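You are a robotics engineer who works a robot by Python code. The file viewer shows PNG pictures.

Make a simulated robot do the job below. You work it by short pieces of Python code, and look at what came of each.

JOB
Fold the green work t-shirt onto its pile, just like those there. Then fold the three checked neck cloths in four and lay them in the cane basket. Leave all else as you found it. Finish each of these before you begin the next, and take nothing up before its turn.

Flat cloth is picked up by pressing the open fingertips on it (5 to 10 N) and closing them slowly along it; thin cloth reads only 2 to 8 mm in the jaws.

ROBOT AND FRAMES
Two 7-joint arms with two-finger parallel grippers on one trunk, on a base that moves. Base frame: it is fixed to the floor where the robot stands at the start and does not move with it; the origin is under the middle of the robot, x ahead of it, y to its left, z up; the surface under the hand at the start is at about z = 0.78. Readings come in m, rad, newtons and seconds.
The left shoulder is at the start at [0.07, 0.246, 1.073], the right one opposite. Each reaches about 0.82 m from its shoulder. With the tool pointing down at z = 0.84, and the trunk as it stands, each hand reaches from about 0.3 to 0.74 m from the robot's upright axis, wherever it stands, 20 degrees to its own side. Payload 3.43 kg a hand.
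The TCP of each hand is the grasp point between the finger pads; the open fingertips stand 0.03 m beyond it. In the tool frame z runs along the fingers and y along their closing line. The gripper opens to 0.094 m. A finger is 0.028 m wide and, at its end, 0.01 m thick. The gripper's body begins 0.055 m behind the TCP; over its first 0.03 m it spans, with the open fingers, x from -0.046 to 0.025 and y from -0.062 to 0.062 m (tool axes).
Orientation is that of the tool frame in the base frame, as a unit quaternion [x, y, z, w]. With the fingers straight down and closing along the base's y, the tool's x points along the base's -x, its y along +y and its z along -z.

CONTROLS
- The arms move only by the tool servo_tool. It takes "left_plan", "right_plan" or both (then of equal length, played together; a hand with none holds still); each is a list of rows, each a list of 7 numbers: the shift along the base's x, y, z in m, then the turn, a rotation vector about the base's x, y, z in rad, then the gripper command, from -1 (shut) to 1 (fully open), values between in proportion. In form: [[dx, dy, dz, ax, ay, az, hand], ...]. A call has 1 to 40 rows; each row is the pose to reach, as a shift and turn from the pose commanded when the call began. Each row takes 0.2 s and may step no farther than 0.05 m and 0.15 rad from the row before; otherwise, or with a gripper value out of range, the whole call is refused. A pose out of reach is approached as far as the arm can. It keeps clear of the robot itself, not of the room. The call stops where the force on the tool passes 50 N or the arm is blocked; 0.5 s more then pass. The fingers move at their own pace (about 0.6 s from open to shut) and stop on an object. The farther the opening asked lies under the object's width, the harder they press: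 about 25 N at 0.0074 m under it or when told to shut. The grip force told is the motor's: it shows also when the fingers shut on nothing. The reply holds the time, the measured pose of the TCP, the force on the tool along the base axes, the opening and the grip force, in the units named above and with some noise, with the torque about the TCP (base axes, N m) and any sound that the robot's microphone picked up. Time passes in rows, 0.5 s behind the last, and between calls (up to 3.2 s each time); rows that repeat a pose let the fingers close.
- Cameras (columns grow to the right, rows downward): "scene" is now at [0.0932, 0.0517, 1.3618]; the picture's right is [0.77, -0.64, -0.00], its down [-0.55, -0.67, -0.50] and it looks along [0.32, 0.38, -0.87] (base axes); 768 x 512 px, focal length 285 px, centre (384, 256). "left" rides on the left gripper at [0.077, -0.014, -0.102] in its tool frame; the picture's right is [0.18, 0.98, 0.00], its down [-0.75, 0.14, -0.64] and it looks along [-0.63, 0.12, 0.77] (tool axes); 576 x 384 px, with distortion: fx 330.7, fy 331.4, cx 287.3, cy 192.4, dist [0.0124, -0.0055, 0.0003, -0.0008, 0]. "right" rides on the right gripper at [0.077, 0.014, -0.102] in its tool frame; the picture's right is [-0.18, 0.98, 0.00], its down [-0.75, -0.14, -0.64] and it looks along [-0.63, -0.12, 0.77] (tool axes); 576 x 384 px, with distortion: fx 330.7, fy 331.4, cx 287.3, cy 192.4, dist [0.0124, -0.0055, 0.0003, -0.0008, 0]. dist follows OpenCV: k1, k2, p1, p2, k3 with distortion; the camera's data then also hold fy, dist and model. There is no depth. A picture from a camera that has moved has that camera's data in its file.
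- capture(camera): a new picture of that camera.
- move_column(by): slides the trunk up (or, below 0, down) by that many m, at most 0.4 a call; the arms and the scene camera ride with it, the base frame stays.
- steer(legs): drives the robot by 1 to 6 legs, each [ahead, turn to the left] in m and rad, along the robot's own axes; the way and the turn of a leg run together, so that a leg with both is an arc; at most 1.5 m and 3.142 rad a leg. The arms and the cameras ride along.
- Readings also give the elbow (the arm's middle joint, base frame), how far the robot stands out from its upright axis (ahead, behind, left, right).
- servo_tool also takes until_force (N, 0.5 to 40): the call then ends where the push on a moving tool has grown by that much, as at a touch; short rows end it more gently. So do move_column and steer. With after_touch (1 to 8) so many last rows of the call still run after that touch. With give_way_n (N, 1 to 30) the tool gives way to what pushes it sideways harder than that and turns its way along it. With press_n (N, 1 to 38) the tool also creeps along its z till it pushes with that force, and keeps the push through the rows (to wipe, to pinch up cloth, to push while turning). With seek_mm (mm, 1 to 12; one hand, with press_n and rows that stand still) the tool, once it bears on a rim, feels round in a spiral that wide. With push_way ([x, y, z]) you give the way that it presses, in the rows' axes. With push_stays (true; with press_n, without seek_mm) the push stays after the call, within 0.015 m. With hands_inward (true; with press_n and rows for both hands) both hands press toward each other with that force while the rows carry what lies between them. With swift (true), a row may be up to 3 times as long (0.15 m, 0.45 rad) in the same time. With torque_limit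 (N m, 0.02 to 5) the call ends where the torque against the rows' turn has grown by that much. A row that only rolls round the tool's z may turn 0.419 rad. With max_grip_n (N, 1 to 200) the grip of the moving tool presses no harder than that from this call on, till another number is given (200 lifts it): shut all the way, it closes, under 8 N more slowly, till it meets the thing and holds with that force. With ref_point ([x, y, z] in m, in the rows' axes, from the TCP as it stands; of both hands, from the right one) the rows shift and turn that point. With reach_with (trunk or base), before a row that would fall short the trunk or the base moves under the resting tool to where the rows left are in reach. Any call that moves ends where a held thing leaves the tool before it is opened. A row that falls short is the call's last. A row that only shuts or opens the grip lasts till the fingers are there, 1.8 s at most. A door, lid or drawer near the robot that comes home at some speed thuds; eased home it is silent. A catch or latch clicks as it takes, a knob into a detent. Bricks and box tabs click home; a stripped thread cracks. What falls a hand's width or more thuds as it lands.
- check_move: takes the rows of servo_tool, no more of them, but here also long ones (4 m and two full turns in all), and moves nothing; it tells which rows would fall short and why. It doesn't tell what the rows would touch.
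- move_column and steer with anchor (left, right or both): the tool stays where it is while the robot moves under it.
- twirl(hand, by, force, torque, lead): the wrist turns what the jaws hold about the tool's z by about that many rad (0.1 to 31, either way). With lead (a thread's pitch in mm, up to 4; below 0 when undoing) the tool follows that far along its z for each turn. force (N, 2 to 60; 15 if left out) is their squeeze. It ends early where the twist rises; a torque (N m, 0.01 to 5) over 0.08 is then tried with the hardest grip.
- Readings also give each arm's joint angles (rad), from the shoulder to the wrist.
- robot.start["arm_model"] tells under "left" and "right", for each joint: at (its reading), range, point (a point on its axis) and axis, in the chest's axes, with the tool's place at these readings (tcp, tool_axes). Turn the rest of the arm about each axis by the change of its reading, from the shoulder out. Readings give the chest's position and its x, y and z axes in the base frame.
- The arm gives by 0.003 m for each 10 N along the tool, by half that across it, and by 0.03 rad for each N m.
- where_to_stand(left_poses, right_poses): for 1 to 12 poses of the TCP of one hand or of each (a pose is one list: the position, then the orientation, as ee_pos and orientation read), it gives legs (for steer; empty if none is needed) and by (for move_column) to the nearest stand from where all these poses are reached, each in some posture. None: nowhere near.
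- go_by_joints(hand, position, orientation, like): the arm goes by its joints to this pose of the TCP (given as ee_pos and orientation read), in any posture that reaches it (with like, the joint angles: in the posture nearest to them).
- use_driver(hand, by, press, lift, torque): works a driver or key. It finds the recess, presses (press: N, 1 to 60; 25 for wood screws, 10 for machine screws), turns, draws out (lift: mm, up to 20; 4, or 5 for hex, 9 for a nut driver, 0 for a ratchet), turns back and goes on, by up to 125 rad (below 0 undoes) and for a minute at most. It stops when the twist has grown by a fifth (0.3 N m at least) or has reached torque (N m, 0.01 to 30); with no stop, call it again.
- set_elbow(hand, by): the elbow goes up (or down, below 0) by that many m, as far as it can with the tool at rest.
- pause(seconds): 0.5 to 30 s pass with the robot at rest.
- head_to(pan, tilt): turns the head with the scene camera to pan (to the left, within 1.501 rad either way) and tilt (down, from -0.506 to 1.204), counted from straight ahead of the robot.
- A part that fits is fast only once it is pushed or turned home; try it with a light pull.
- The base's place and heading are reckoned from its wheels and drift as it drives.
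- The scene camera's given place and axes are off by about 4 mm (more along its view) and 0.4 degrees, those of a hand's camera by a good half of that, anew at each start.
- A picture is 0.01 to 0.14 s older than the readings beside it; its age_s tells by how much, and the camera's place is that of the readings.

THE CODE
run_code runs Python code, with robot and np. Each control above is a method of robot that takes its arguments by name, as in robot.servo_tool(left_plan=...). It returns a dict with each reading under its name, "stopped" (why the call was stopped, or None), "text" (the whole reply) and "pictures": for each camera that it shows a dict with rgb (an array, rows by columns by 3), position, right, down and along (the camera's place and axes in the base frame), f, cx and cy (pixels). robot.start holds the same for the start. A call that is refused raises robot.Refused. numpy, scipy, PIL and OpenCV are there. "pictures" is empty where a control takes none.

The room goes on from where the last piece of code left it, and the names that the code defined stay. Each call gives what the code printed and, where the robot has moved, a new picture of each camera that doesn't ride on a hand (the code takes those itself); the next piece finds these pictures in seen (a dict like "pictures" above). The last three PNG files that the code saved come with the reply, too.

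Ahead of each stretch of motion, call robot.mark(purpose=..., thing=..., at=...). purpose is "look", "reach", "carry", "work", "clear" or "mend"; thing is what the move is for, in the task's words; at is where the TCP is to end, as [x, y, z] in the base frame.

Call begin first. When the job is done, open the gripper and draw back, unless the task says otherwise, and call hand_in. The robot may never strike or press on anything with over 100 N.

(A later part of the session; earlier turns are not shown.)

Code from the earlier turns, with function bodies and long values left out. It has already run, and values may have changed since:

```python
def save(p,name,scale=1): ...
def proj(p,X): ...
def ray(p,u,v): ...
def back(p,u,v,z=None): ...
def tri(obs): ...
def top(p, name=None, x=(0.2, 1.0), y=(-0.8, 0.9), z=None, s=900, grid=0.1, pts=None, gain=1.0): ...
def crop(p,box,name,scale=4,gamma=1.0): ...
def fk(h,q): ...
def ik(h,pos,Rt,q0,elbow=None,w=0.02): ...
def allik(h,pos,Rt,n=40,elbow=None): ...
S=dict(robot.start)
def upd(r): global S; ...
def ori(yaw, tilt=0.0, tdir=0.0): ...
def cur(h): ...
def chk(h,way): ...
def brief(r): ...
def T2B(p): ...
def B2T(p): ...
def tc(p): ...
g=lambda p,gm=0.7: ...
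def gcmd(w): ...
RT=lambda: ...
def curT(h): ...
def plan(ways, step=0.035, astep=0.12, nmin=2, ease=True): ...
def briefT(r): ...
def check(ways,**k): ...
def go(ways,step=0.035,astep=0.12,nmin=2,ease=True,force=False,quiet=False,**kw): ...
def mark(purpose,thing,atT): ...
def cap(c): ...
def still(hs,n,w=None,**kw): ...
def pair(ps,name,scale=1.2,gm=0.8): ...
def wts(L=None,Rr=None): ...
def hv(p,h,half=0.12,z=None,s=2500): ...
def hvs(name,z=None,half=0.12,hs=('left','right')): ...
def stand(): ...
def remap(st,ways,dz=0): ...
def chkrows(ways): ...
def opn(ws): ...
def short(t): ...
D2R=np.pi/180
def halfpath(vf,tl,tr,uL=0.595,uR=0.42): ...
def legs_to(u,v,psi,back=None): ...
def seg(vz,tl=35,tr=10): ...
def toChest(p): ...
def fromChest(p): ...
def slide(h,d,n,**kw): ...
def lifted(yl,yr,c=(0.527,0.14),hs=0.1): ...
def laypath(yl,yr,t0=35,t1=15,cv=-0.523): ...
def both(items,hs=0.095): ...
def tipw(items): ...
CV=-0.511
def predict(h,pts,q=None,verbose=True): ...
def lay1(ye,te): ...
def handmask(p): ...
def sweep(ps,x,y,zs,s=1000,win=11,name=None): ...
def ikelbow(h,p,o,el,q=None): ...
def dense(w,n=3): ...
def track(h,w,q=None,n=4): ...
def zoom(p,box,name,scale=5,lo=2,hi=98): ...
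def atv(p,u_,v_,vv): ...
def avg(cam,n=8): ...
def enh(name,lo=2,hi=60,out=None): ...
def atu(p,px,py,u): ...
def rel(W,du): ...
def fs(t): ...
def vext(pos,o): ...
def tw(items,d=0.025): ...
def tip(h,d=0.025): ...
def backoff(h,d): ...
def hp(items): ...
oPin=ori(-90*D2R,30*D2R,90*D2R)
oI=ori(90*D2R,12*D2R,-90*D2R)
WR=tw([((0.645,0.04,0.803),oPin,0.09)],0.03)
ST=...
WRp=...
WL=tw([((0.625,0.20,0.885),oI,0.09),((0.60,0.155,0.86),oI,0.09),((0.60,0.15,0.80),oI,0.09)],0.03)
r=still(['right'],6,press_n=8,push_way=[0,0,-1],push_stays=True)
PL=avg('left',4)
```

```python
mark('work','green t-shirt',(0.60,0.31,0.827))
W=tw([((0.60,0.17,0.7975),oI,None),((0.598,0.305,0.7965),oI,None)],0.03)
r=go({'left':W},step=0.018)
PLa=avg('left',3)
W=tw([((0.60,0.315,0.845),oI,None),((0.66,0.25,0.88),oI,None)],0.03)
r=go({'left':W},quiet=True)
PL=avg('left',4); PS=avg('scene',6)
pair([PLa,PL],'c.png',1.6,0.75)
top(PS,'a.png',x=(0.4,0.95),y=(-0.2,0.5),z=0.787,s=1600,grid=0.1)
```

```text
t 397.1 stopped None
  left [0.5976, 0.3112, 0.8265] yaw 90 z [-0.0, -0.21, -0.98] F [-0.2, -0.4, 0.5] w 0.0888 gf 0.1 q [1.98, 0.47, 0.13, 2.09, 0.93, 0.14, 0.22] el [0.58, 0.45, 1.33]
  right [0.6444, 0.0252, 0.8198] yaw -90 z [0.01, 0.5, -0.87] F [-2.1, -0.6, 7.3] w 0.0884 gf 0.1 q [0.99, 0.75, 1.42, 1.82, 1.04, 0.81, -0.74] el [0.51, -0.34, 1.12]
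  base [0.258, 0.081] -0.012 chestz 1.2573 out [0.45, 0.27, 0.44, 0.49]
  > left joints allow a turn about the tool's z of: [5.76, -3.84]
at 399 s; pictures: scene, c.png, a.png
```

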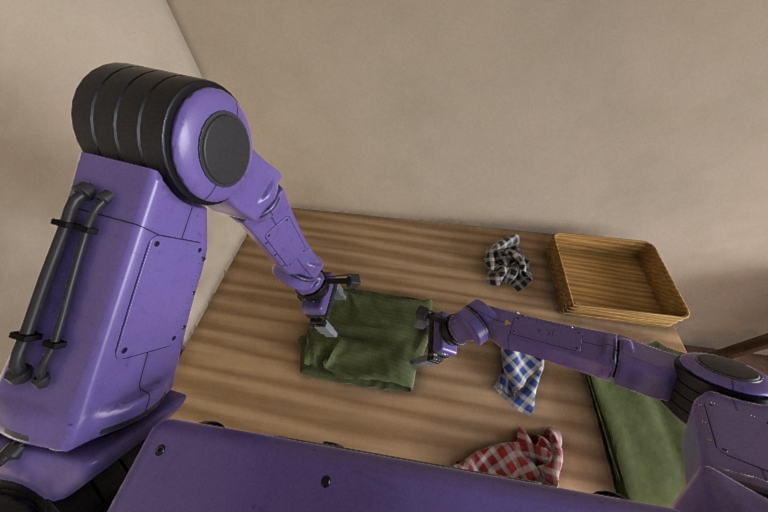

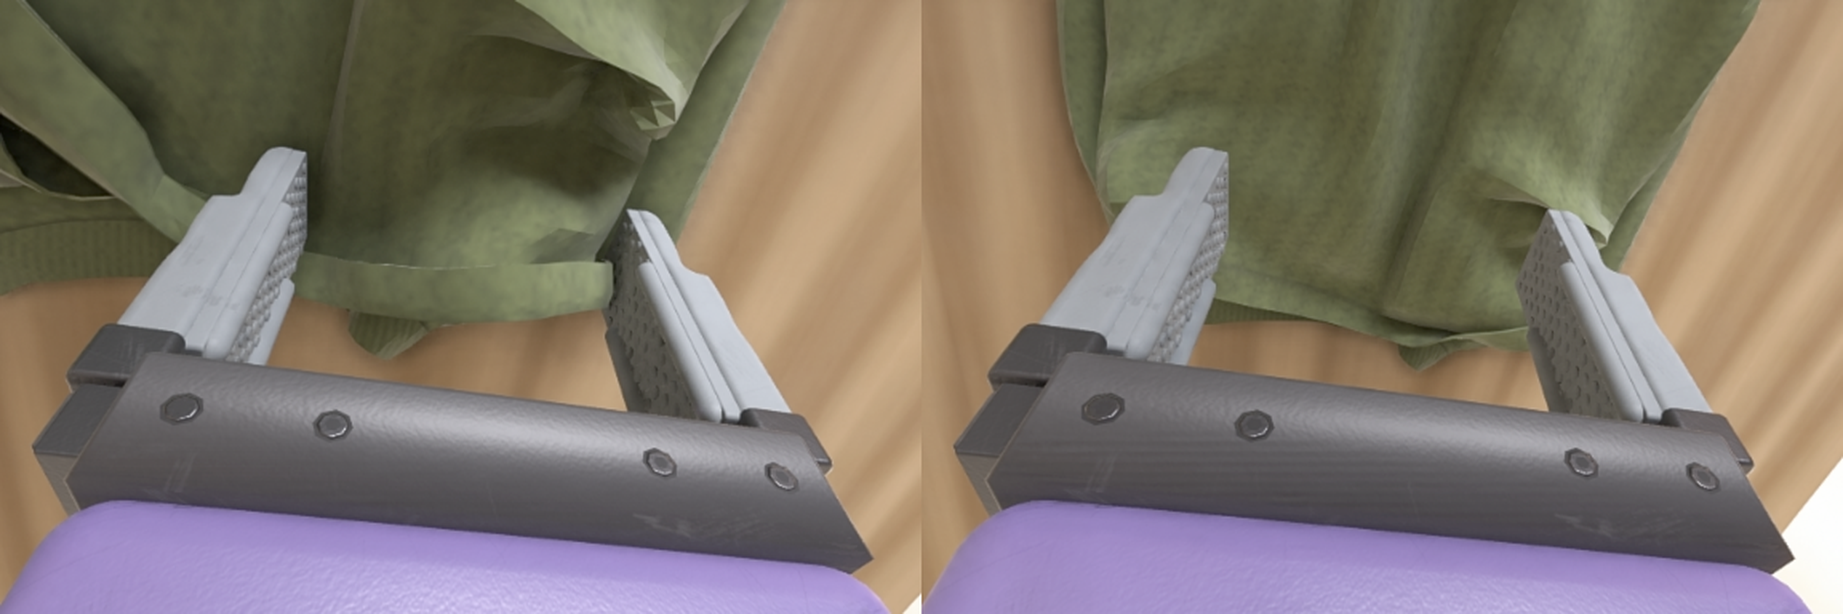

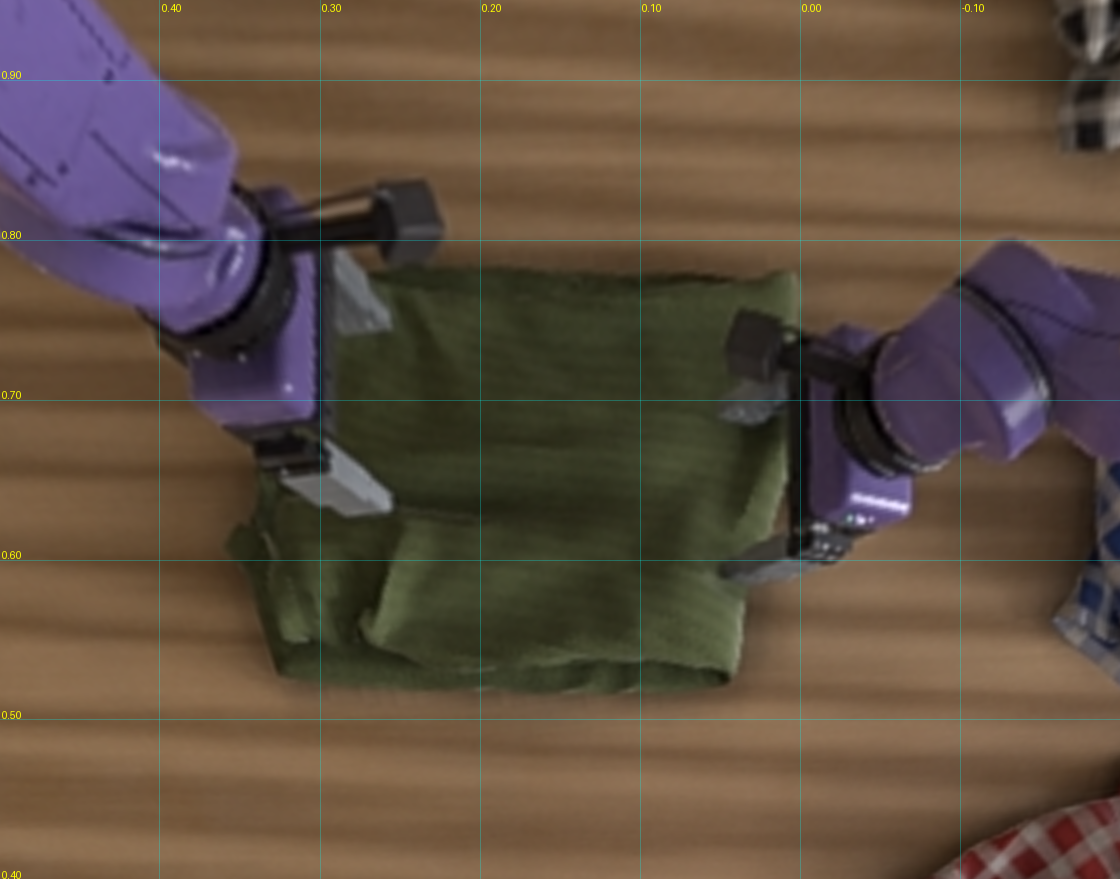

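```python
print(CV)
def show(W):
    for h in W:
        for p,o,w in W[h]:
            M=o.as_matrix(); print(h,np.round(p,3),'x',np.round(M[:,0],2),'z',np.round(M[:,2],2),w)
show(tipw([(0.745,1.16,48),(0.40,0.841,45)]))
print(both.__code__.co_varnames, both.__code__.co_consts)
for k in ('m1','m2','a2','lay1','up'):
    v=globals()[k]; print(k,type(v))
    if isinstance(v,dict): show(v)
```

```text
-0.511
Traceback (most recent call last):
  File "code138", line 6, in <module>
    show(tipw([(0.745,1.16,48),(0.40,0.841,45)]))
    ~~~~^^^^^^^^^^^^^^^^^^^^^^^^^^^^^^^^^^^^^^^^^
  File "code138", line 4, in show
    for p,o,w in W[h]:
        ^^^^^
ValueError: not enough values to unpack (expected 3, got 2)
at 399 s; pictures: none, as the robot has not moved
```

```python
def show(W):
    for h in W:
        for it in W[h]:
            p,o=it[0],it[1]
            M=o.as_matrix(); print(h,np.round(p,3),'x',np.round(M[:,0],2),'z',np.round(M[:,2],2),it[2:] )
show(tipw([(0.745,1.16,48),(0.40,0.841,45)]))
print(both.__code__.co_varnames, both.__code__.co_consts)
for k in ('m1','m2','a2','lay1','up'):
    v=globals()[k]; print(k,type(v))
    try:
        if isinstance(v,dict): show(v)
    except Exception as e: print(e)
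```

```text
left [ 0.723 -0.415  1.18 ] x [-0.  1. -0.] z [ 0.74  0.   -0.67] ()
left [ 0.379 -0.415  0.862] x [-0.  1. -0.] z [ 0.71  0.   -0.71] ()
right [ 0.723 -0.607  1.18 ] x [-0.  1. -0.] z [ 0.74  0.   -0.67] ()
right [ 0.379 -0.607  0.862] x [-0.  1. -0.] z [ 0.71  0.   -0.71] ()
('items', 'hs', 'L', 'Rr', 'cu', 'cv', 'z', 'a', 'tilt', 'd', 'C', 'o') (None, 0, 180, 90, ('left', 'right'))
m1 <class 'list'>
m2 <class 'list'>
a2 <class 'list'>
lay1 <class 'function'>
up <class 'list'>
at 399 s; pictures: none, as the robot has not moved
```

```python
def pp(items,hs=0.095,d=0.03):
    # items: (cu,cv,z_tip,a_deg,tilt_deg[,w]) -> TCP ways
    WL=[];WR=[]
    for it in items:
        cu,cv,z,a,tl=it[:5]; w=it[5] if len(it)>5 else None
        dd=np.array([np.cos(a*D2R),np.sin(a*D2R),0]); C=np.array([cu,cv,z])
        o=ori((a-180)*D2R,tl*D2R,(a-90)*D2R)
        WL+=tw([(C+hs*dd,o,w)],d); WR+=tw([(C-hs*dd,o,w)],d)
    return {'left':WL,'right':WR}
show(pp([(0.745,-0.511,1.16,90,48)],0.096))
ST2=(0.21,-0.075,-52*D2R)
s0=stand(); print(s0)
def carried(p_rel_stand_from,st_to,cu,cv):
    c,s=np.cos(-p_rel_stand_from[2]),np.sin(-p_rel_stand_from[2]); dx,dy=cu-p_rel_stand_from[0],cv-p_rel_stand_from[1]
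    x,y=c*dx-s*dy,s*dx+c*dy
    c,s=np.cos(st_to[2]),np.sin(st_to[2]); return st_to[0]+c*x-s*y, st_to[1]+s*x+c*y
print(carried(s0,ST2,0.66,0.06))
GR=pp([(0.652,0.02,0.86,0,0,0.055),(0.652,0.02,0.79,0,0,0.055),(0.655,0.05,0.98,0,0),(0.67,0.08,1.19,0,0)])
cu,cv=carried(s0,ST2,0.67,0.08)
ROT=pp([(cu+0.03,cv-0.02,1.19,-20,8),(0.55,-0.44,1.19,20,20),(0.63,-0.48,1.19,55,33),(0.745,-0.513,1.165,90,48)])
LAY=pp([(0.742,-0.513,1.125,90,50),(0.685,-0.513,1.093,90,48),(0.62,-0.513,1.063,90,45),(0.555,-0.513,1.02,90,45),(0.49,-0.513,0.965,90,45),(0.44,-0.513,0.90,90,45),(0.405,-0.513,0.841,90,45)])
R2=remap(ST2,{h:ROT[h]+LAY[h] for h in ROT})
for name,pre in [('pos',[((0.72,0.17,0.92),ori(135*D2R),None),((0.74,0.10,0.92),ori(170*D2R),None),((0.74,0.08,0.92),ori(180*D2R),None)]),('neg',[((0.70,0.25,0.92),ori(0),None),((0.72,0.17,0.92),ori(-90*D2R),None),((0.74,0.08,0.92),ori(-170*D2R),None)])]:
    preR=[((0.62,0.0,0.89),ori(-110*D2R,20*D2R,90*D2R),None),((0.58,0.0,0.89),ori(-150*D2R,10*D2R,90*D2R),None),((0.56,0.01,0.89),ori(-175*D2R),None)]
    try: print(name,chkrows({'left':pre+GR['left']+R2['left'],'right':preR+GR['right']+R2['right']}))
    except Exception as e: print(name,'ERR',e)
```

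```text
left [ 0.723 -0.415  1.18 ] x [-0.  1. -0.] z [ 0.74  0.   -0.67] (None,)
right [ 0.723 -0.607  1.18 ] x [-0.  1. -0.] z [ 0.74  0.   -0.67] (None,)
[ 0.258  0.081 -0.012]
(np.float64(0.4452724827950467), np.float64(-0.4018673581501157))
pos left hand would fall short: row 2, 3, 4, 5, 6, 7, 8, 9, 10, 18 (row 2: the arm would meet the robot's body; short by 0.056 m and 0.471 rad; the last pose is in reach with the trunk moved by -0.2 m; with reach_with the robot looks for a place from which the rows are in reach)
neg left hand would fall short: row 2, 3, 4, 5, 6, 7, 8, 9, 10, 18 (row 2: the arm would meet the robot's body; short by 0.028 m and 1.606 rad; the last pose is in reach with the trunk moved by -0.2 m; with reach_with the robot looks for a place from which the rows are in reach)
at 399 s; pictures: scene
```

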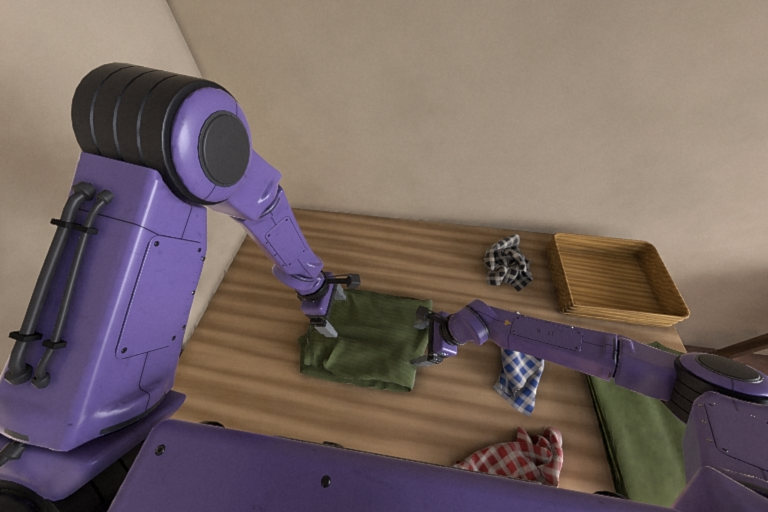

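```python
print(robot.start['arm_model']['left']['range'])
for name,pre in [('pos',[((0.72,0.17,0.92),ori(135*D2R),None),((0.74,0.10,0.92),ori(170*D2R),None),((0.74,0.08,0.92),ori(180*D2R),None)]),('neg',[((0.70,0.25,0.92),ori(0),None),((0.72,0.17,0.92),ori(-90*D2R),None),((0.74,0.08,0.92),ori(-170*D2R),None)])]:
    print(name); track('left',[curT('left')]+[(np.array(it[0]),it[1]) for it in pre+GR['left']+R2['left']],n=6)
print('right'); track('right',[curT('right')]+[(np.array(it[0]),it[1]) for it in preR+GR['right']+R2['right']],n=6)
```

```text
[[-1.15192, 2.96706], [-0.40143, 2.56563], [-2.56563, 2.56563], [0.03491, 2.51327], [-2.86234, 2.86234], [-2.86234, 2.86234], [-3.00197, 3.00197]]
pos
[0.72 0.17 0.92] [ 2.25 -0.38  0.17  1.76  0.36 -0.51  2.69] 0.0 el [0.56 0.21 1.4 ]
[0.74 0.1  0.92] [ 2.2  -0.38  0.2   1.69  0.66 -0.46  2.98] 0.015 el [0.56 0.21 1.39]
[0.74 0.08 0.92] [ 2.21 -0.38  0.23  1.72  0.8  -0.37  2.98] 0.02 el [0.56 0.21 1.39]
[0.75 0.02 0.89] [ 2.06 -0.38  0.29  1.58  0.75 -0.28  2.98] 0.028 el [0.58 0.21 1.35]
[0.75 0.02 0.82] [ 1.82 -0.38  0.23  1.41  0.68 -0.23  2.98] 0.028 el [0.59 0.21 1.29]
[0.75 0.05 1.01] [ 2.45 -0.38  0.3   1.79  0.9  -0.5   2.98] 0.027 el [0.52 0.21 1.44]
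[0.76 0.08 1.22] [ 2.94 -0.38  0.18  1.83  1.08 -0.98  2.98] 0.04 el [0.41 0.21 1.51]
[0.78 0.14 1.22] [ 2.95 -0.38  0.06  2.03  1.44 -0.78  2.98] 0.046 el [0.41 0.22 1.51]
[0.78 0.21 1.22] [2.75 0.42 0.57 1.87 2.11 1.02 1.76] 0.0 el [0.46 0.43 1.5 ]
[0.79 0.24 1.22] [2.89 0.12 0.39 1.96 2.04 0.8  2.59] 0.0 el [0.43 0.35 1.53]
[0.85 0.27 1.19] [ 2.68 -0.38  0.15  1.63  2.2   0.98  2.98] 0.005 el [0.48 0.21 1.48]
[0.84 0.26 1.14] [ 2.58 -0.38  0.14  1.6   2.18  0.98  2.98] 0.011 el [0.5  0.21 1.47]
[0.81 0.22 1.11] [ 2.58 -0.38  0.27  1.62  2.18  1.07  2.98] 0.018 el [0.5  0.21 1.47]
[0.77 0.17 1.08] [ 2.56 -0.38  0.4   1.63  2.18  1.16  2.98] 0.024 el [0.5  0.21 1.46]
[0.73 0.12 1.04] [1.59 0.16 1.33 1.74 0.03 2.57 2.98] 0.0 el [0.62 0.34 1.25]
[0.69 0.07 0.99] [ 1.41 -0.02  1.32  1.62 -0.16  2.68  2.98] 0.0 el [0.61 0.29 1.2 ]
[0.66 0.03 0.92] [ 1.19 -0.16  1.31  1.44 -0.35  2.69  2.98] 0.0 el [0.59 0.25 1.14]
[0.63 0.   0.86] [ 0.94 -0.27  1.34  1.21 -0.53  2.61  2.98] 0.0 el [0.54 0.22 1.09]
neg
[0.7  0.25 0.92] [ 2.28 -0.29  0.05  1.94  0.55 -0.41 -0.05] 0.0 el [0.56 0.24 1.41]
[0.72 0.17 0.92] [ 2.21 -0.23  0.27  1.76 -0.05 -0.51 -0.92] 0.0 el [0.57 0.25 1.4 ]
[0.74 0.08 0.92] [ 2.02 -0.17  0.54  1.49 -0.47 -0.79 -1.79] 0.0 el [0.6  0.26 1.36]
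[0.75 0.02 0.89] [ 1.84 -0.3   0.58  1.22 -0.48 -0.9  -1.89] 0.0 el [0.6  0.22 1.3 ]
[0.75 0.02 0.82] [ 1.62 -0.35  0.5   1.03 -0.53 -0.86 -1.93] 0.0 el [0.6  0.21 1.24]
[0.75 0.05 1.01] [ 2.15 -0.13  0.69  1.46 -0.38 -1.04 -1.88] 0.0 el [0.58 0.27 1.39]
[0.76 0.08 1.22] [ 2.45  0.04  0.82  1.36 -0.06 -1.58 -1.84] 0.0 el [0.53 0.31 1.47]
[0.78 0.14 1.22] [ 2.57  0.18  0.65  1.54 -0.06 -1.33 -1.57] 0.0 el [0.51 0.36 1.49]
[0.78 0.21 1.22] [ 2.87  0.17  0.37  1.87 -0.13 -0.87 -1.16] 0.0 el [0.43 0.36 1.53]
[0.79 0.24 1.22] [ 2.95 -0.04  0.29  1.96 -0.45 -0.68 -0.35] 0.0 el [0.41 0.31 1.53]
[0.85 0.27 1.19] [ 2.68 -0.38  0.17  1.67 -0.53 -0.95  0.47] 0.0 el [0.47 0.21 1.48]
[0.84 0.26 1.14] [ 2.6  -0.38  0.2   1.7  -0.7  -0.94  0.67] 0.0 el [0.49 0.21 1.47]
[0.81 0.22 1.11] [ 2.59 -0.38  0.35  1.75 -0.73 -1.03  0.85] 0.0 el [0.49 0.21 1.47]
[0.77 0.17 1.08] [ 2.55 -0.38  0.51  1.77 -0.72 -1.13  1.01] 0.0 el [0.5  0.2  1.46]
[0.73 0.12 1.04] [ 2.38 -0.38  0.67  1.74 -0.81 -1.34  1.3 ] 0.0 el [0.53 0.2  1.43]
[0.69 0.07 0.99] [ 2.06 -0.38  0.82  1.62 -0.92 -1.66  1.61] 0.0 el [0.57 0.2  1.36]
[0.66 0.03 0.92] [ 1.64 -0.38  0.92  1.44 -1.07 -1.99  1.84] 0.0 el [0.59 0.19 1.26]
[0.63 0.   0.86] [ 1.24 -0.38  1.03  1.21 -1.3  -2.25  1.91] 0.0 el [0.57 0.19 1.16]
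right
[0.62 0.   0.89] [ 1.12  0.86  1.44  2.1   0.86  1.17 -0.28] 0.0 el [ 0.51 -0.37  1.16]
[0.58 0.   0.89] [1.06 0.8  1.47 2.2  0.6  1.48 0.49] 0.0 el [ 0.52 -0.36  1.14]
[0.56 0.01 0.89] [1.05 0.65 1.45 2.18 0.43 1.77 0.94] 0.0 el [ 0.54 -0.32  1.13]
[0.56 0.02 0.89] [1.03 0.62 1.47 2.17 0.41 1.8  1.03] 0.0 el [ 0.54 -0.31  1.12]
[0.56 0.02 0.82] [0.91 0.58 1.42 2.01 0.34 1.65 1.04] 0.0 el [ 0.52 -0.3   1.09]
[0.56 0.05 1.01] [1.25 0.51 1.64 2.25 0.6  2.06 1.01] 0.0 el [ 0.58 -0.28  1.17]
[0.58 0.08 1.22] [1.68 0.32 1.94 2.02 0.94 2.41 0.83] 0.0 el [ 0.6  -0.24  1.3 ]
[0.62 0.05 1.22] [1.87 0.42 1.75 1.97 0.99 2.36 0.15] 0.0 el [ 0.59 -0.26  1.34]
[0.72 0.03 1.22] [ 1.97  0.46  1.58  1.87  0.91  2.09 -0.58] 0.0 el [ 0.57 -0.27  1.36]
[0.85 0.06 1.22] [ 1.82  0.42  1.6   1.58  0.89  1.59 -1.14] 0.0 el [ 0.59 -0.26  1.33]
[0.99 0.15 1.19] [ 1.58 -0.09  1.89  0.51  1.3   1.1  -2.27] 0.0 el [ 0.61 -0.12  1.27]
[0.99 0.14 1.14] [ 1.48 -0.    1.88  0.66  1.28  0.99 -2.2 ] 0.0 el [ 0.61 -0.14  1.24]
[0.96 0.1  1.11] [ 1.4   0.27  1.83  1.08  1.19  0.99 -2.01] 0.0 el [ 0.61 -0.22  1.21]
[0.92 0.05 1.08] [ 1.34  0.49  1.8   1.37  1.14  1.   -1.92] 0.0 el [ 0.59 -0.28  1.2 ]
[0.88 0.   1.04] [ 1.23  0.71  1.79  1.6   1.12  0.92 -1.88] 0.0 el [ 0.55 -0.34  1.18]
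[ 0.84 -0.05  0.99] [ 1.09  0.9   1.78  1.75  1.14  0.78 -1.9 ] 0.0 el [ 0.5  -0.38  1.17]
[ 0.8  -0.09  0.92] [ 0.95  1.    1.76  1.76  1.2   0.61 -1.97] 0.0 el [ 0.47 -0.4   1.16]
[ 0.78 -0.12  0.86] [ 0.83  1.03  1.74  1.7   1.32  0.47 -2.11] 0.0 el [ 0.45 -0.4   1.14]
at 399 s; pictures: none, as the robot has not moved
```

```python
mark('reach','green t-shirt',(0.745,0.02,0.88))
WL=[((0.67,0.25,0.915),ori(50*D2R,6*D2R,-90*D2R),0.07),((0.69,0.235,0.92),ori(0),0.06),((0.71,0.21,0.92),ori(-60*D2R),0.058)]
WR=[((0.64,0.015,0.865),ori(-92*D2R,27*D2R,90*D2R),0.085),((0.59,0.02,0.885),ori(-135*D2R,12*D2R,90*D2R),0.07),((0.555,0.04,0.885),ori(-180*D2R),0.058)]
r=go({'left':WL,'right':WR},astep=0.14,quiet=True)
WL=[((0.735,0.13,0.91),ori(-120*D2R),0.058),((0.745,0.025,0.885),ori(-180*D2R),0.058)]
r=go({'left':WL},astep=0.14)
PS=avg('scene',6); PL=avg('left',4); PR=avg('right',4)
top(PS,'a.png',x=(0.4,0.95),y=(-0.2,0.5),z=0.787,s=1600,grid=0.1)
top(PL,'b.png',x=(0.6,0.82),y=(-0.06,0.16),z=0.79,s=3000,grid=0.02)
top(PR,'c.png',x=(0.46,0.66),y=(-0.06,0.16),z=0.79,s=3000,grid=0.02)
```

```text
t 408.2 stopped None
  left [0.7442, 0.0252, 0.8845] yaw 180 z [-0.0, 0.0, -1.0] F [0.9, 0.3, 0.0] w 0.0577 gf 0.1 q [1.79, -0.24, 0.64, 1.23, -0.6, -0.93, -1.83] el [0.6, 0.24, 1.29]
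  right [0.5552, 0.04, 0.8824] yaw 180 z [0.0, 0.01, -1.0] F [0.3, 0.0, -0.1] w 0.0585 gf 0.1 q [1.02, 0.55, 1.46, 2.11, 0.4, 1.78, 1.06] el [0.54, -0.29, 1.11]
  base [0.258, 0.081] -0.012 chestz 1.2568 out [0.59, 0.27, 0.31, 0.43]
  > left joints allow a turn about the tool's z of: [1.396, -1.047]
at 408 s; pictures: scene, a.png, b.png, c.png
```

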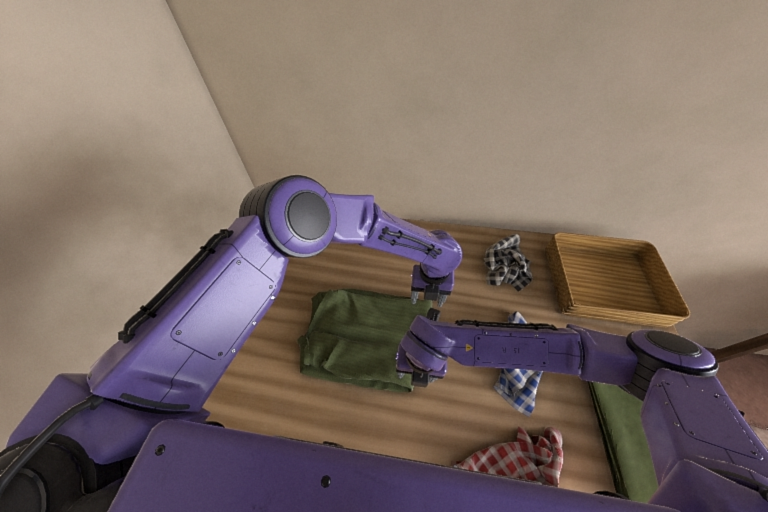

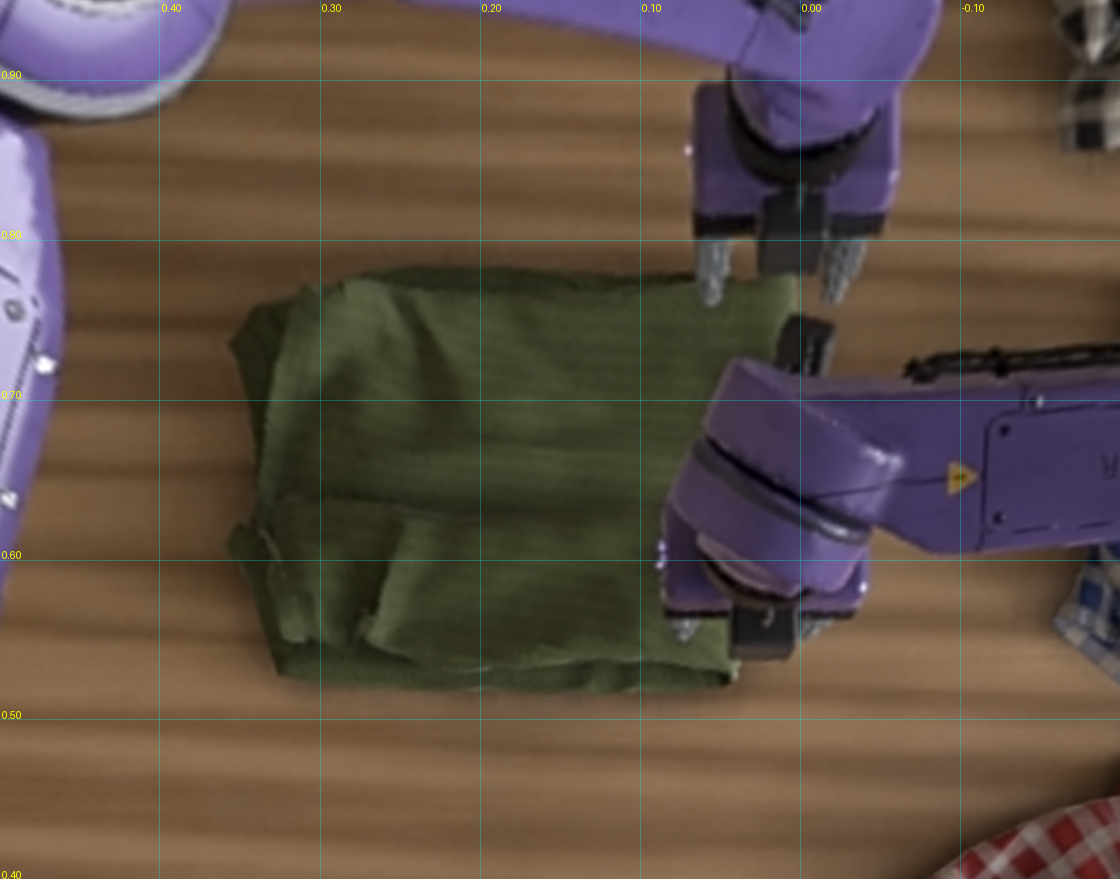

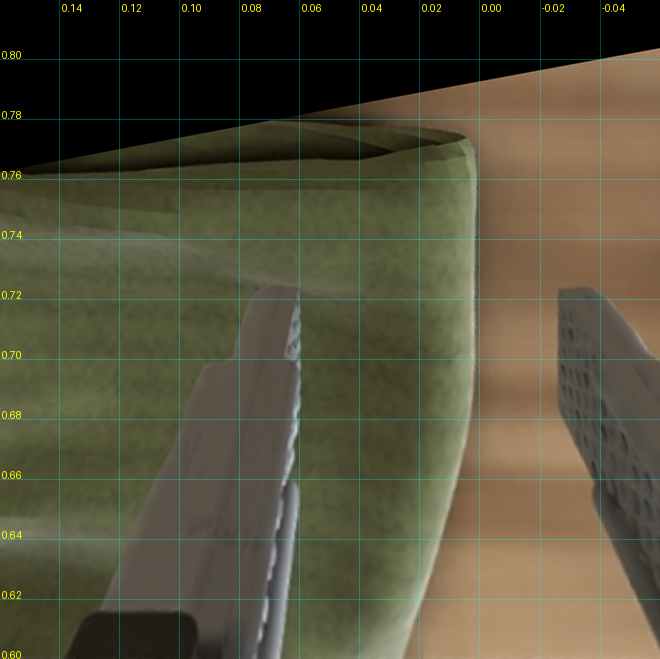

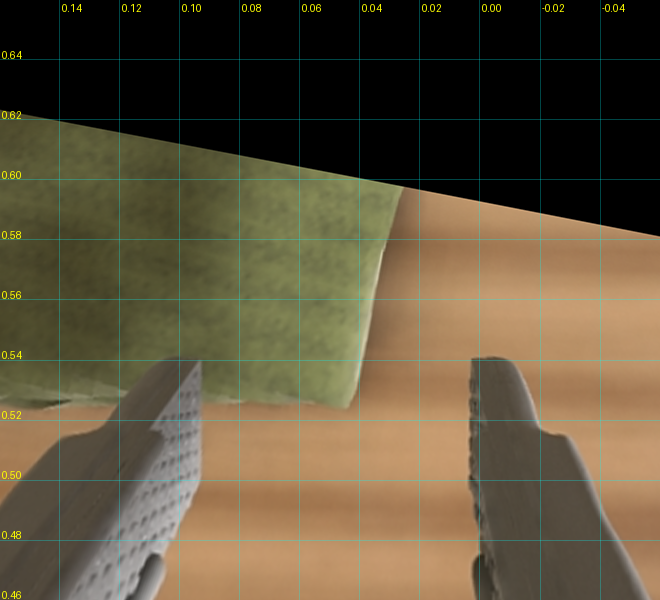

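```python
o180=ori(-180*D2R)
r=go({'left':[((0.744,0.0245,0.8195),o180,0.056)],'right':[((0.557,0.056,0.85),o180,0.056),((0.557,0.058,0.8195),o180,0.056)][1:]},step=0.025,quiet=True)
print(S['left_wrist_force'],S['right_wrist_force'])
r=still(['left','right'],6,w=0.0,max_grip_n=12)
PL=avg('left',4); PR=avg('right',4)
pair([PL,PR],'c.png',1.6,0.75)
```

```text
[0.6, 0.9, 0.8] [-0.4, -0.3, 4.6]
t 413.8 stopped None
  left [0.743, 0.024, 0.8215] yaw -180 z [-0.0, -0.0, -1.0] F [0.4, -0.6, 3.4] w 0.0104 gf 11.9 q [1.58, -0.26, 0.61, 1.06, -0.7, -0.92, -1.84] el [0.6, 0.23, 1.23]
  right [0.5574, 0.058, 0.8211] yaw -180 z [-0.0, 0.01, -1.0] F [-0.2, -0.7, 6.2] w 0.0107 gf 10.9 q [0.92, 0.45, 1.42, 1.92, 0.36, 1.67, 1.06] el [0.54, -0.27, 1.08]
  base [0.258, 0.081] -0.012 chestz 1.2573 out [0.59, 0.27, 0.31, 0.41]
  > left joints allow a turn about the tool's z of: [1.396, -5.061]
  > right joints allow a turn about the tool's z of: [3.142, -4.887]
at 414 s; pictures: scene, c.png
```

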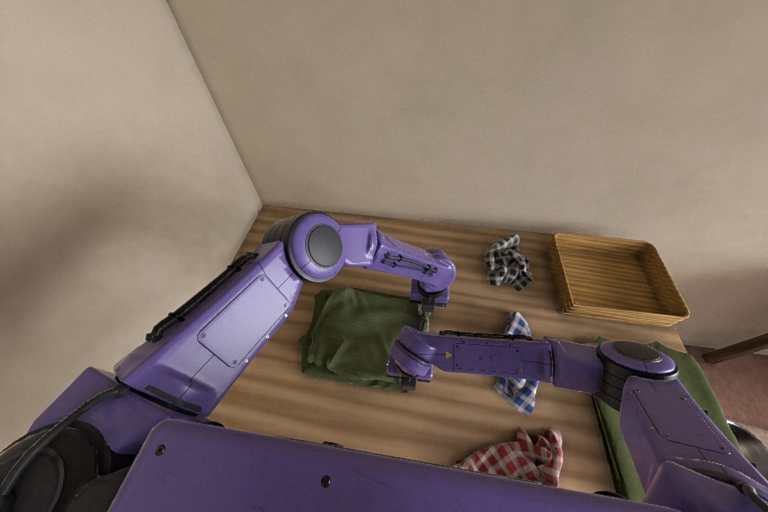

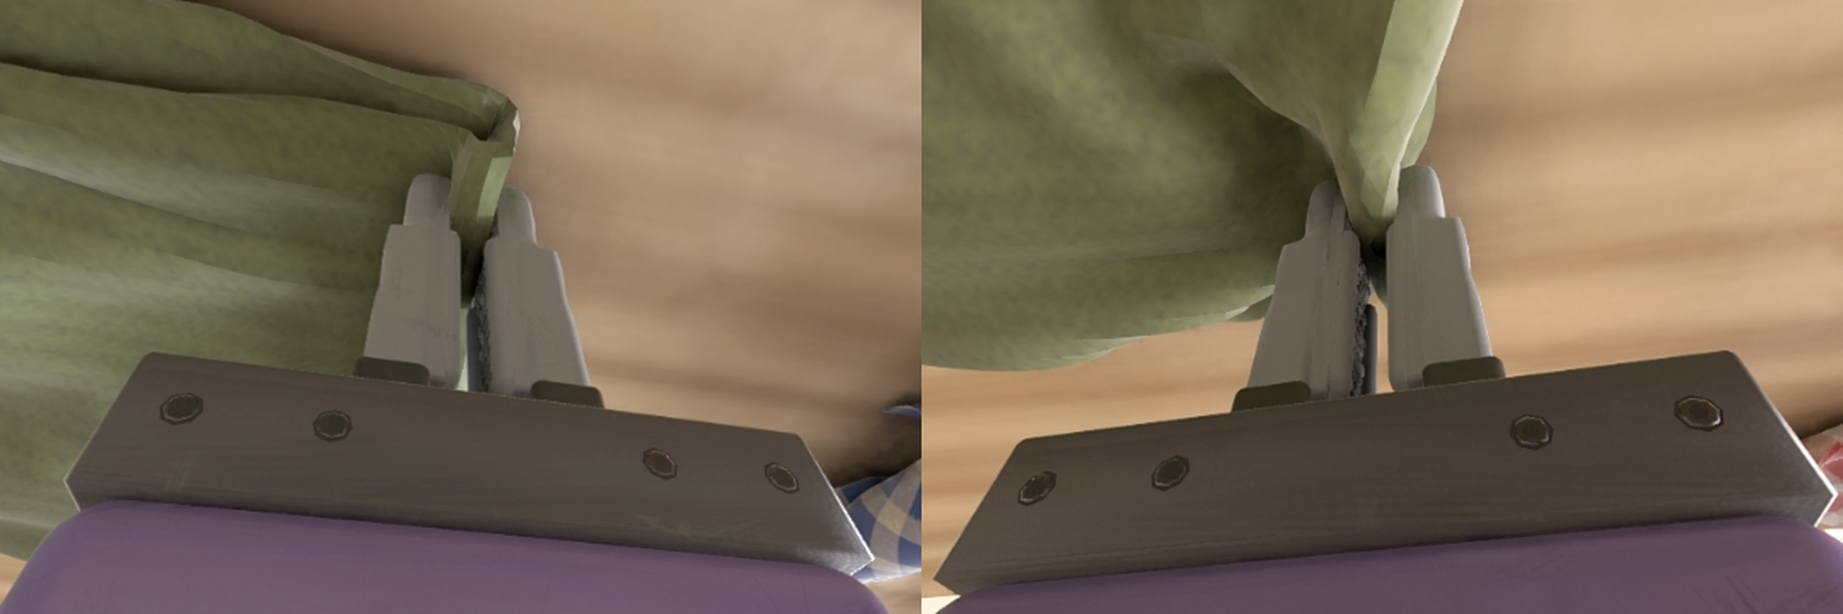

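```python
HS=0.098
UP=pp([(0.652,0.04,0.86,-4,0),(0.66,0.06,1.02,0,0),(0.67,0.08,1.17,0,0)],HS)
def seq(ST2,CVp=-0.512):
    cu,cv=carried(stand(),ST2,0.67,0.08)
    ROT=pp([(cu+0.03,cv-0.02,1.175,-20,8),(0.55,-0.44,1.18,20,20),(0.63,-0.48,1.18,55,33),(0.745,CVp,1.165,90,48)],HS)
    LAY=pp([(0.742,CVp,1.125,90,50),(0.685,CVp,1.093,90,48),(0.62,CVp,1.063,90,45),(0.555,CVp,1.02,90,45),(0.49,CVp,0.965,90,45),(0.44,CVp,0.90,90,45),(0.407,CVp,0.841,90,45)],HS)
    return ROT,LAY
for st2 in [(0.21,-0.075,-52*D2R),(0.21,-0.09,-52*D2R),(0.21,-0.075,-56*D2R),(0.22,-0.09,-55*D2R)]:
    ROT,LAY=seq(st2)
    R2=remap(st2,{h:ROT[h]+LAY[h] for h in ROT})
    print(st2,chkrows({h:UP[h]+R2[h] for h in UP}))
```

```text
(0.21, -0.075, -0.9075712110370514) every row is in reach
(0.21, -0.09, -0.9075712110370514) every row is in reach
(0.21, -0.075, -0.9773843811168246) right hand would fall short: row 7, 8 (row 7: the arm is stretched; short by 0.012 m and 0.052 rad; another posture of the arm reaches the last pose; with reach_with the robot looks for a place from which the rows are in reach)
(0.22, -0.09, -0.9599310885968813) every row is in reach
at 417 s; pictures: scene
```

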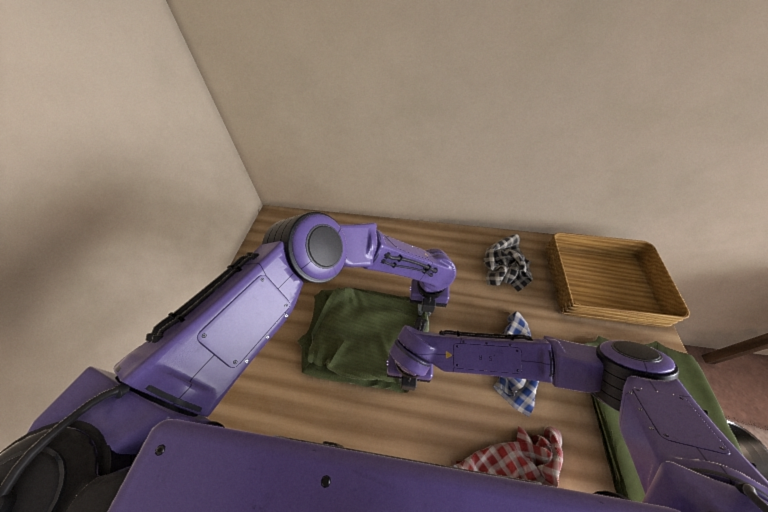

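```python
UP=pp([(0.652,0.04,0.86,-4,0),(0.66,0.06,1.02,0,0),(0.67,0.08,1.18,0,0)],HS)
mark('carry','green t-shirt',(0.386,-0.414,0.862))
r=go(UP,step=0.03)
PS=avg('scene',6); PL=avg('left',4); PR=avg('right',4)
pair([PL,PR],'c.png',1.6,0.75)
print(legs_to(0.21,-0.078,-52*D2R))
```

```text
t 421.5 stopped None
  left [0.7697, 0.0801, 1.2078] yaw 180 z [0.0, 0.0, -1.0] F [0.0, -0.3, -1.0] w 0.01 gf 10.8 q [2.36, 0.09, 0.91, 1.36, -0.18, -1.6, -1.78] el [0.55, 0.33, 1.45]
  right [0.5721, 0.0796, 1.2085] yaw 180 z [-0.0, -0.0, -1.0] F [-0.8, 0.0, -1.3] w 0.0081 gf 11.2 q [1.66, 0.33, 1.92, 2.05, 0.94, 2.38, 0.86] el [0.6, -0.24, 1.29]
  base [0.258, 0.081] -0.012 chestz 1.2578 out [0.62, 0.27, 0.32, 0.38]
  > left joints allow a turn about the tool's z of: [2.269, -2.443]
  > right joints allow a turn about the tool's z of: [2.443, -4.014]
[[0.0, 1.2902134837197785], [-0.16571265336991758, 0.0], [0.0, -2.1857846947568302]]
at 422 s; pictures: scene, c.png
```

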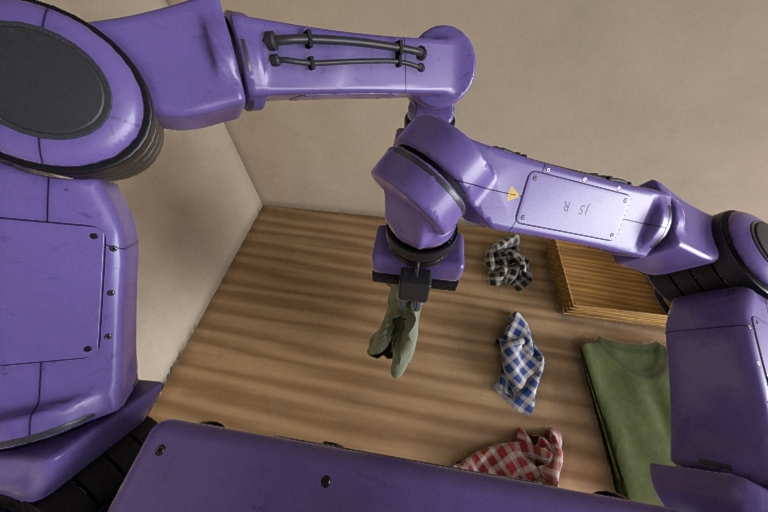

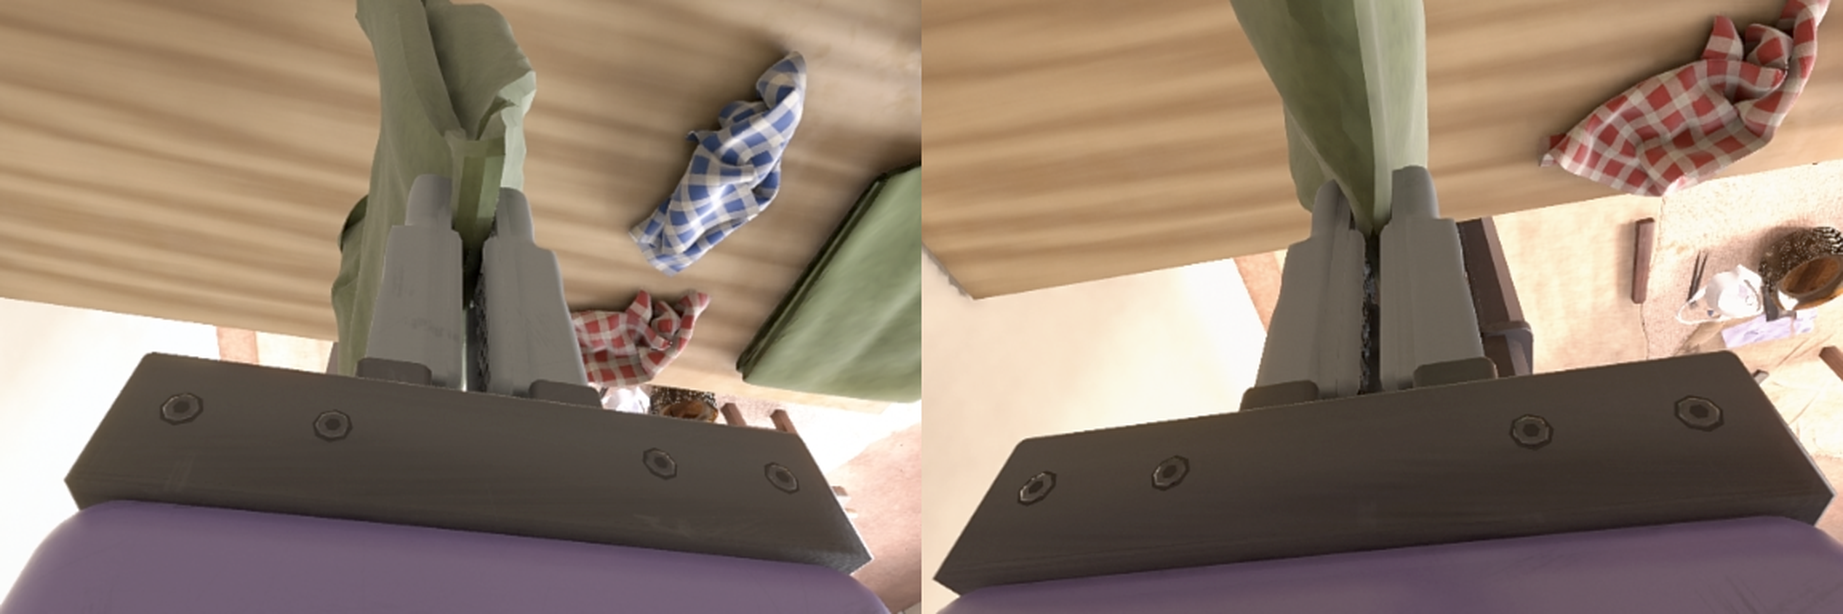

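```python
r=robot.steer(legs=[[-0.174,0.0],[0.0,-0.896],[0.204,0.0]]); upd(r); briefT(r)
print(stand())
PS=avg('scene',6); PL=avg('left',4); PR=avg('right',4)
top(PS,'a.png',x=(0.25,1.1),y=(-0.8,0.0),z=0.812,s=1200,grid=0.05)
pair([PL,PR],'c.png',1.6,0.75)
```

```text
t 427.5 stopped None
  left [0.5369, -0.4645, 1.2087] yaw 130 z [-0.0, -0.01, -1.0] F [0.2, -0.1, -0.5] w 0.0089 gf 13.8 q [2.36, 0.09, 0.91, 1.36, -0.18, -1.59, -1.78] el [0.58, -0.14, 1.45]
  right [0.4099, -0.3128, 1.2082] yaw 130 z [0.0, -0.0, -1.0] F [0.5, -0.2, -0.7] w 0.0081 gf 10.9 q [1.66, 0.33, 1.92, 2.05, 0.93, 2.38, 0.87] el [0.19, -0.54, 1.29]
  base [0.209, -0.073] -0.889 chestz 1.2578 out [0.62, 0.27, 0.32, 0.38]
[ 0.209 -0.073 -0.889]
at 428 s; pictures: scene, a.png, c.png
```

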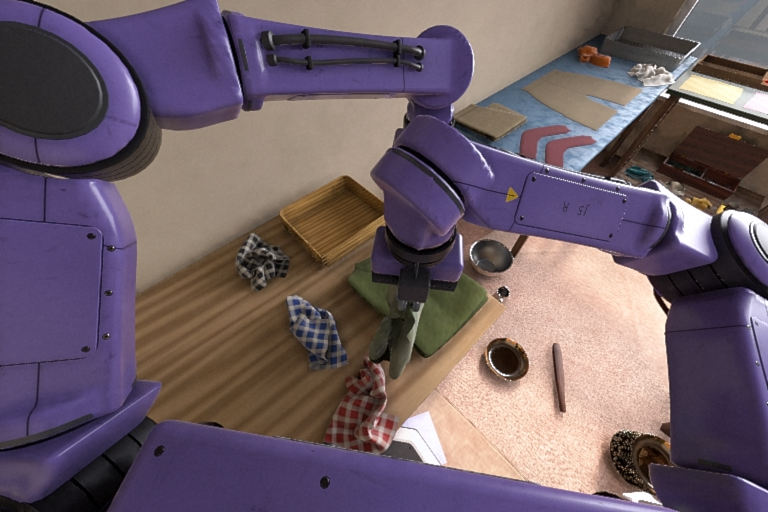

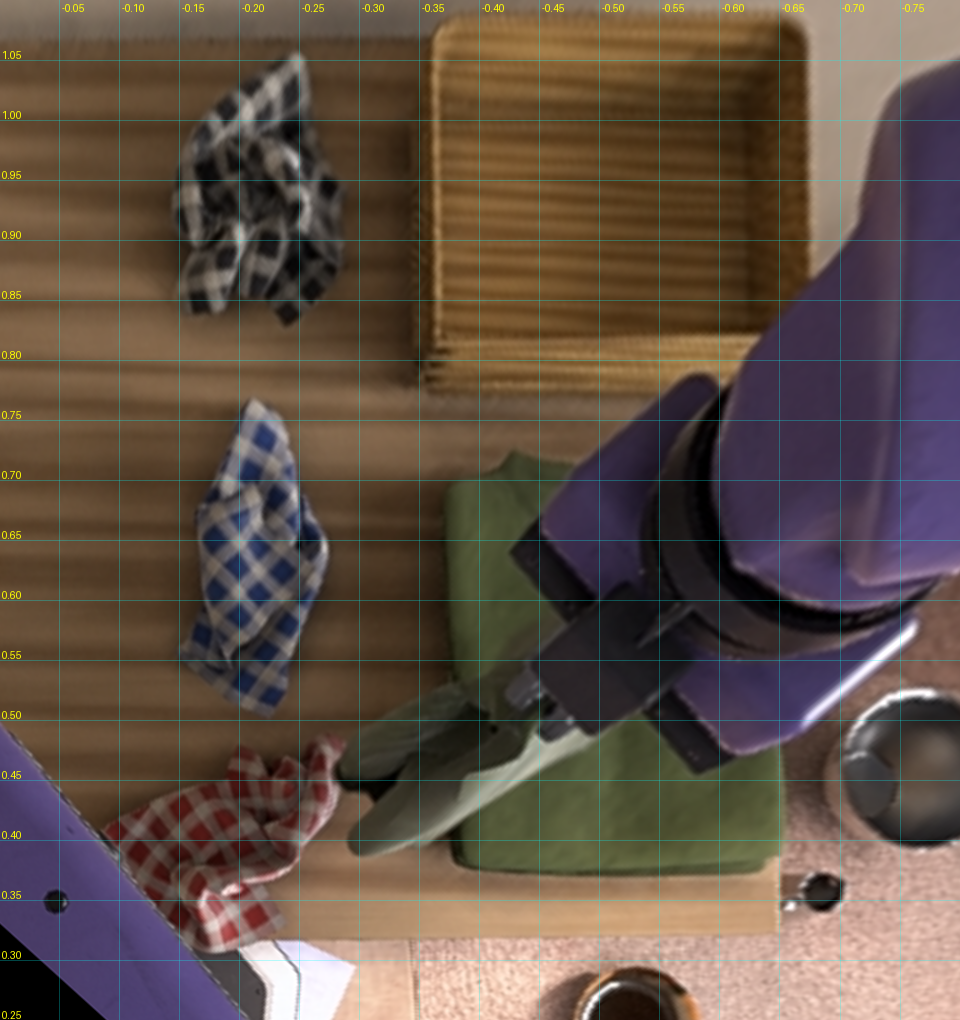

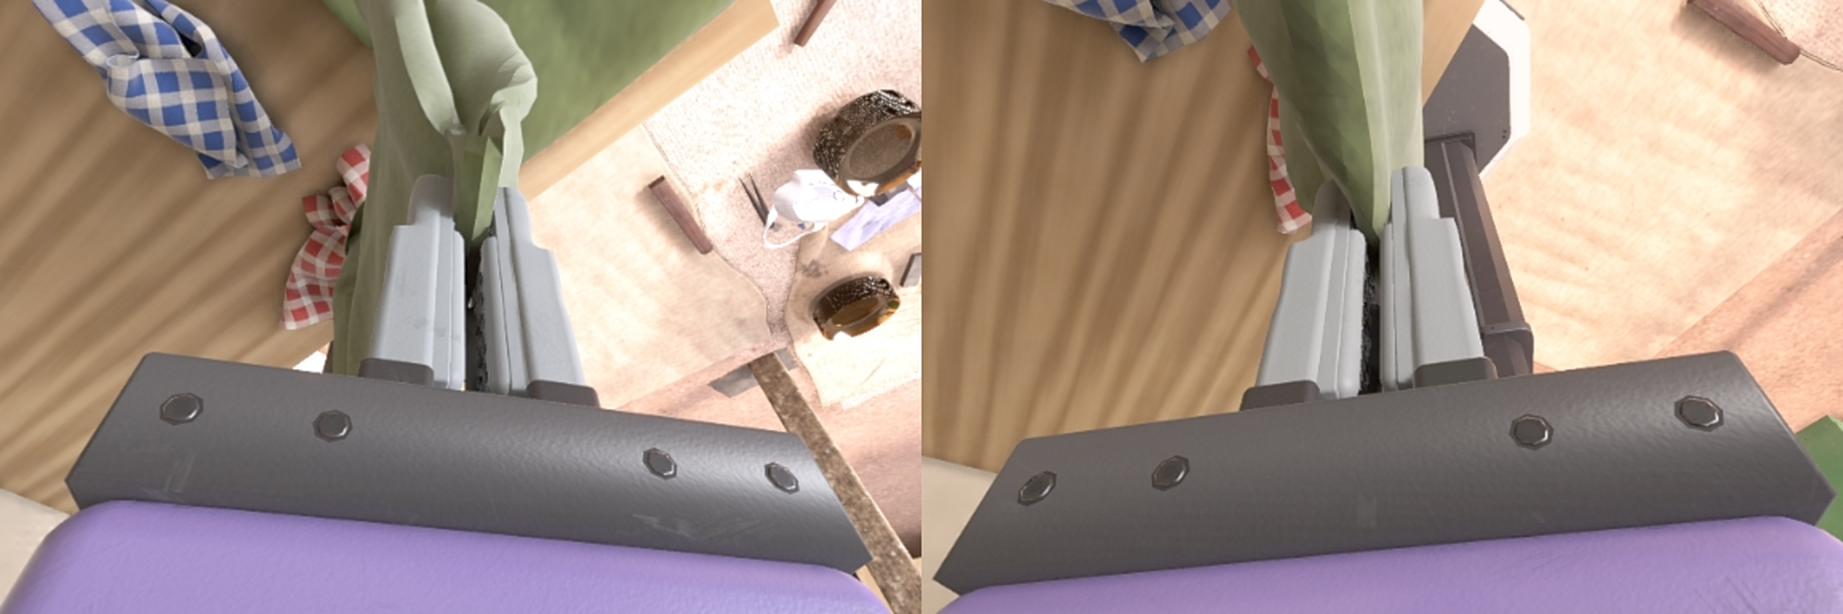

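```python
CVp=-0.512
ROT=pp([(0.50,-0.41,1.18,-20,8),(0.55,-0.44,1.182,20,20),(0.63,-0.48,1.182,55,33),(0.73,CVp,1.172,90,48)],HS)
LAY=pp([(0.742,CVp,1.125,90,50),(0.685,CVp,1.093,90,48),(0.62,CVp,1.063,90,45),(0.555,CVp,1.02,90,45),(0.49,CVp,0.965,90,45),(0.44,CVp,0.90,90,45),(0.407,CVp,0.841,90,45)],HS)
print(chkrows({h:ROT[h]+LAY[h] for h in ROT}))
r=go(ROT,step=0.03,astep=0.10)
PS=avg('scene',8); PL=avg('left',4); PR=avg('right',4)
crop(PS,(260,60,560,380),'a.png',3.5,0.75)
pair([PL,PR],'c.png',1.6,0.75)
```

```text
every row is in reach
t 436.8 stopped None
  left [0.7087, -0.4147, 1.1911] yaw -90 z [0.74, 0.0, -0.67] F [0.5, -3.2, -2.1] w 0.0085 gf 12.9 q [2.49, 0.09, 0.62, 1.66, -0.96, -1.49, 0.9] el [0.57, -0.12, 1.47]
  right [0.7086, -0.611, 1.1912] yaw -90 z [0.74, -0.0, -0.67] F [1.2, 1.2, -1.4] w 0.0081 gf 10.7 q [1.58, 0.07, 1.81, 0.72, 1.33, 1.08, -2.17] el [0.25, -0.5, 1.26]
  base [0.209, -0.073] -0.889 chestz 1.2581 out [0.76, 0.27, 0.32, 0.31]
  > left joints allow a turn about the tool's z of: [4.189, -2.094]
  > right joints allow a turn about the tool's z of: [5.236, -0.698]
at 437 s; pictures: scene, a.png, c.png
```

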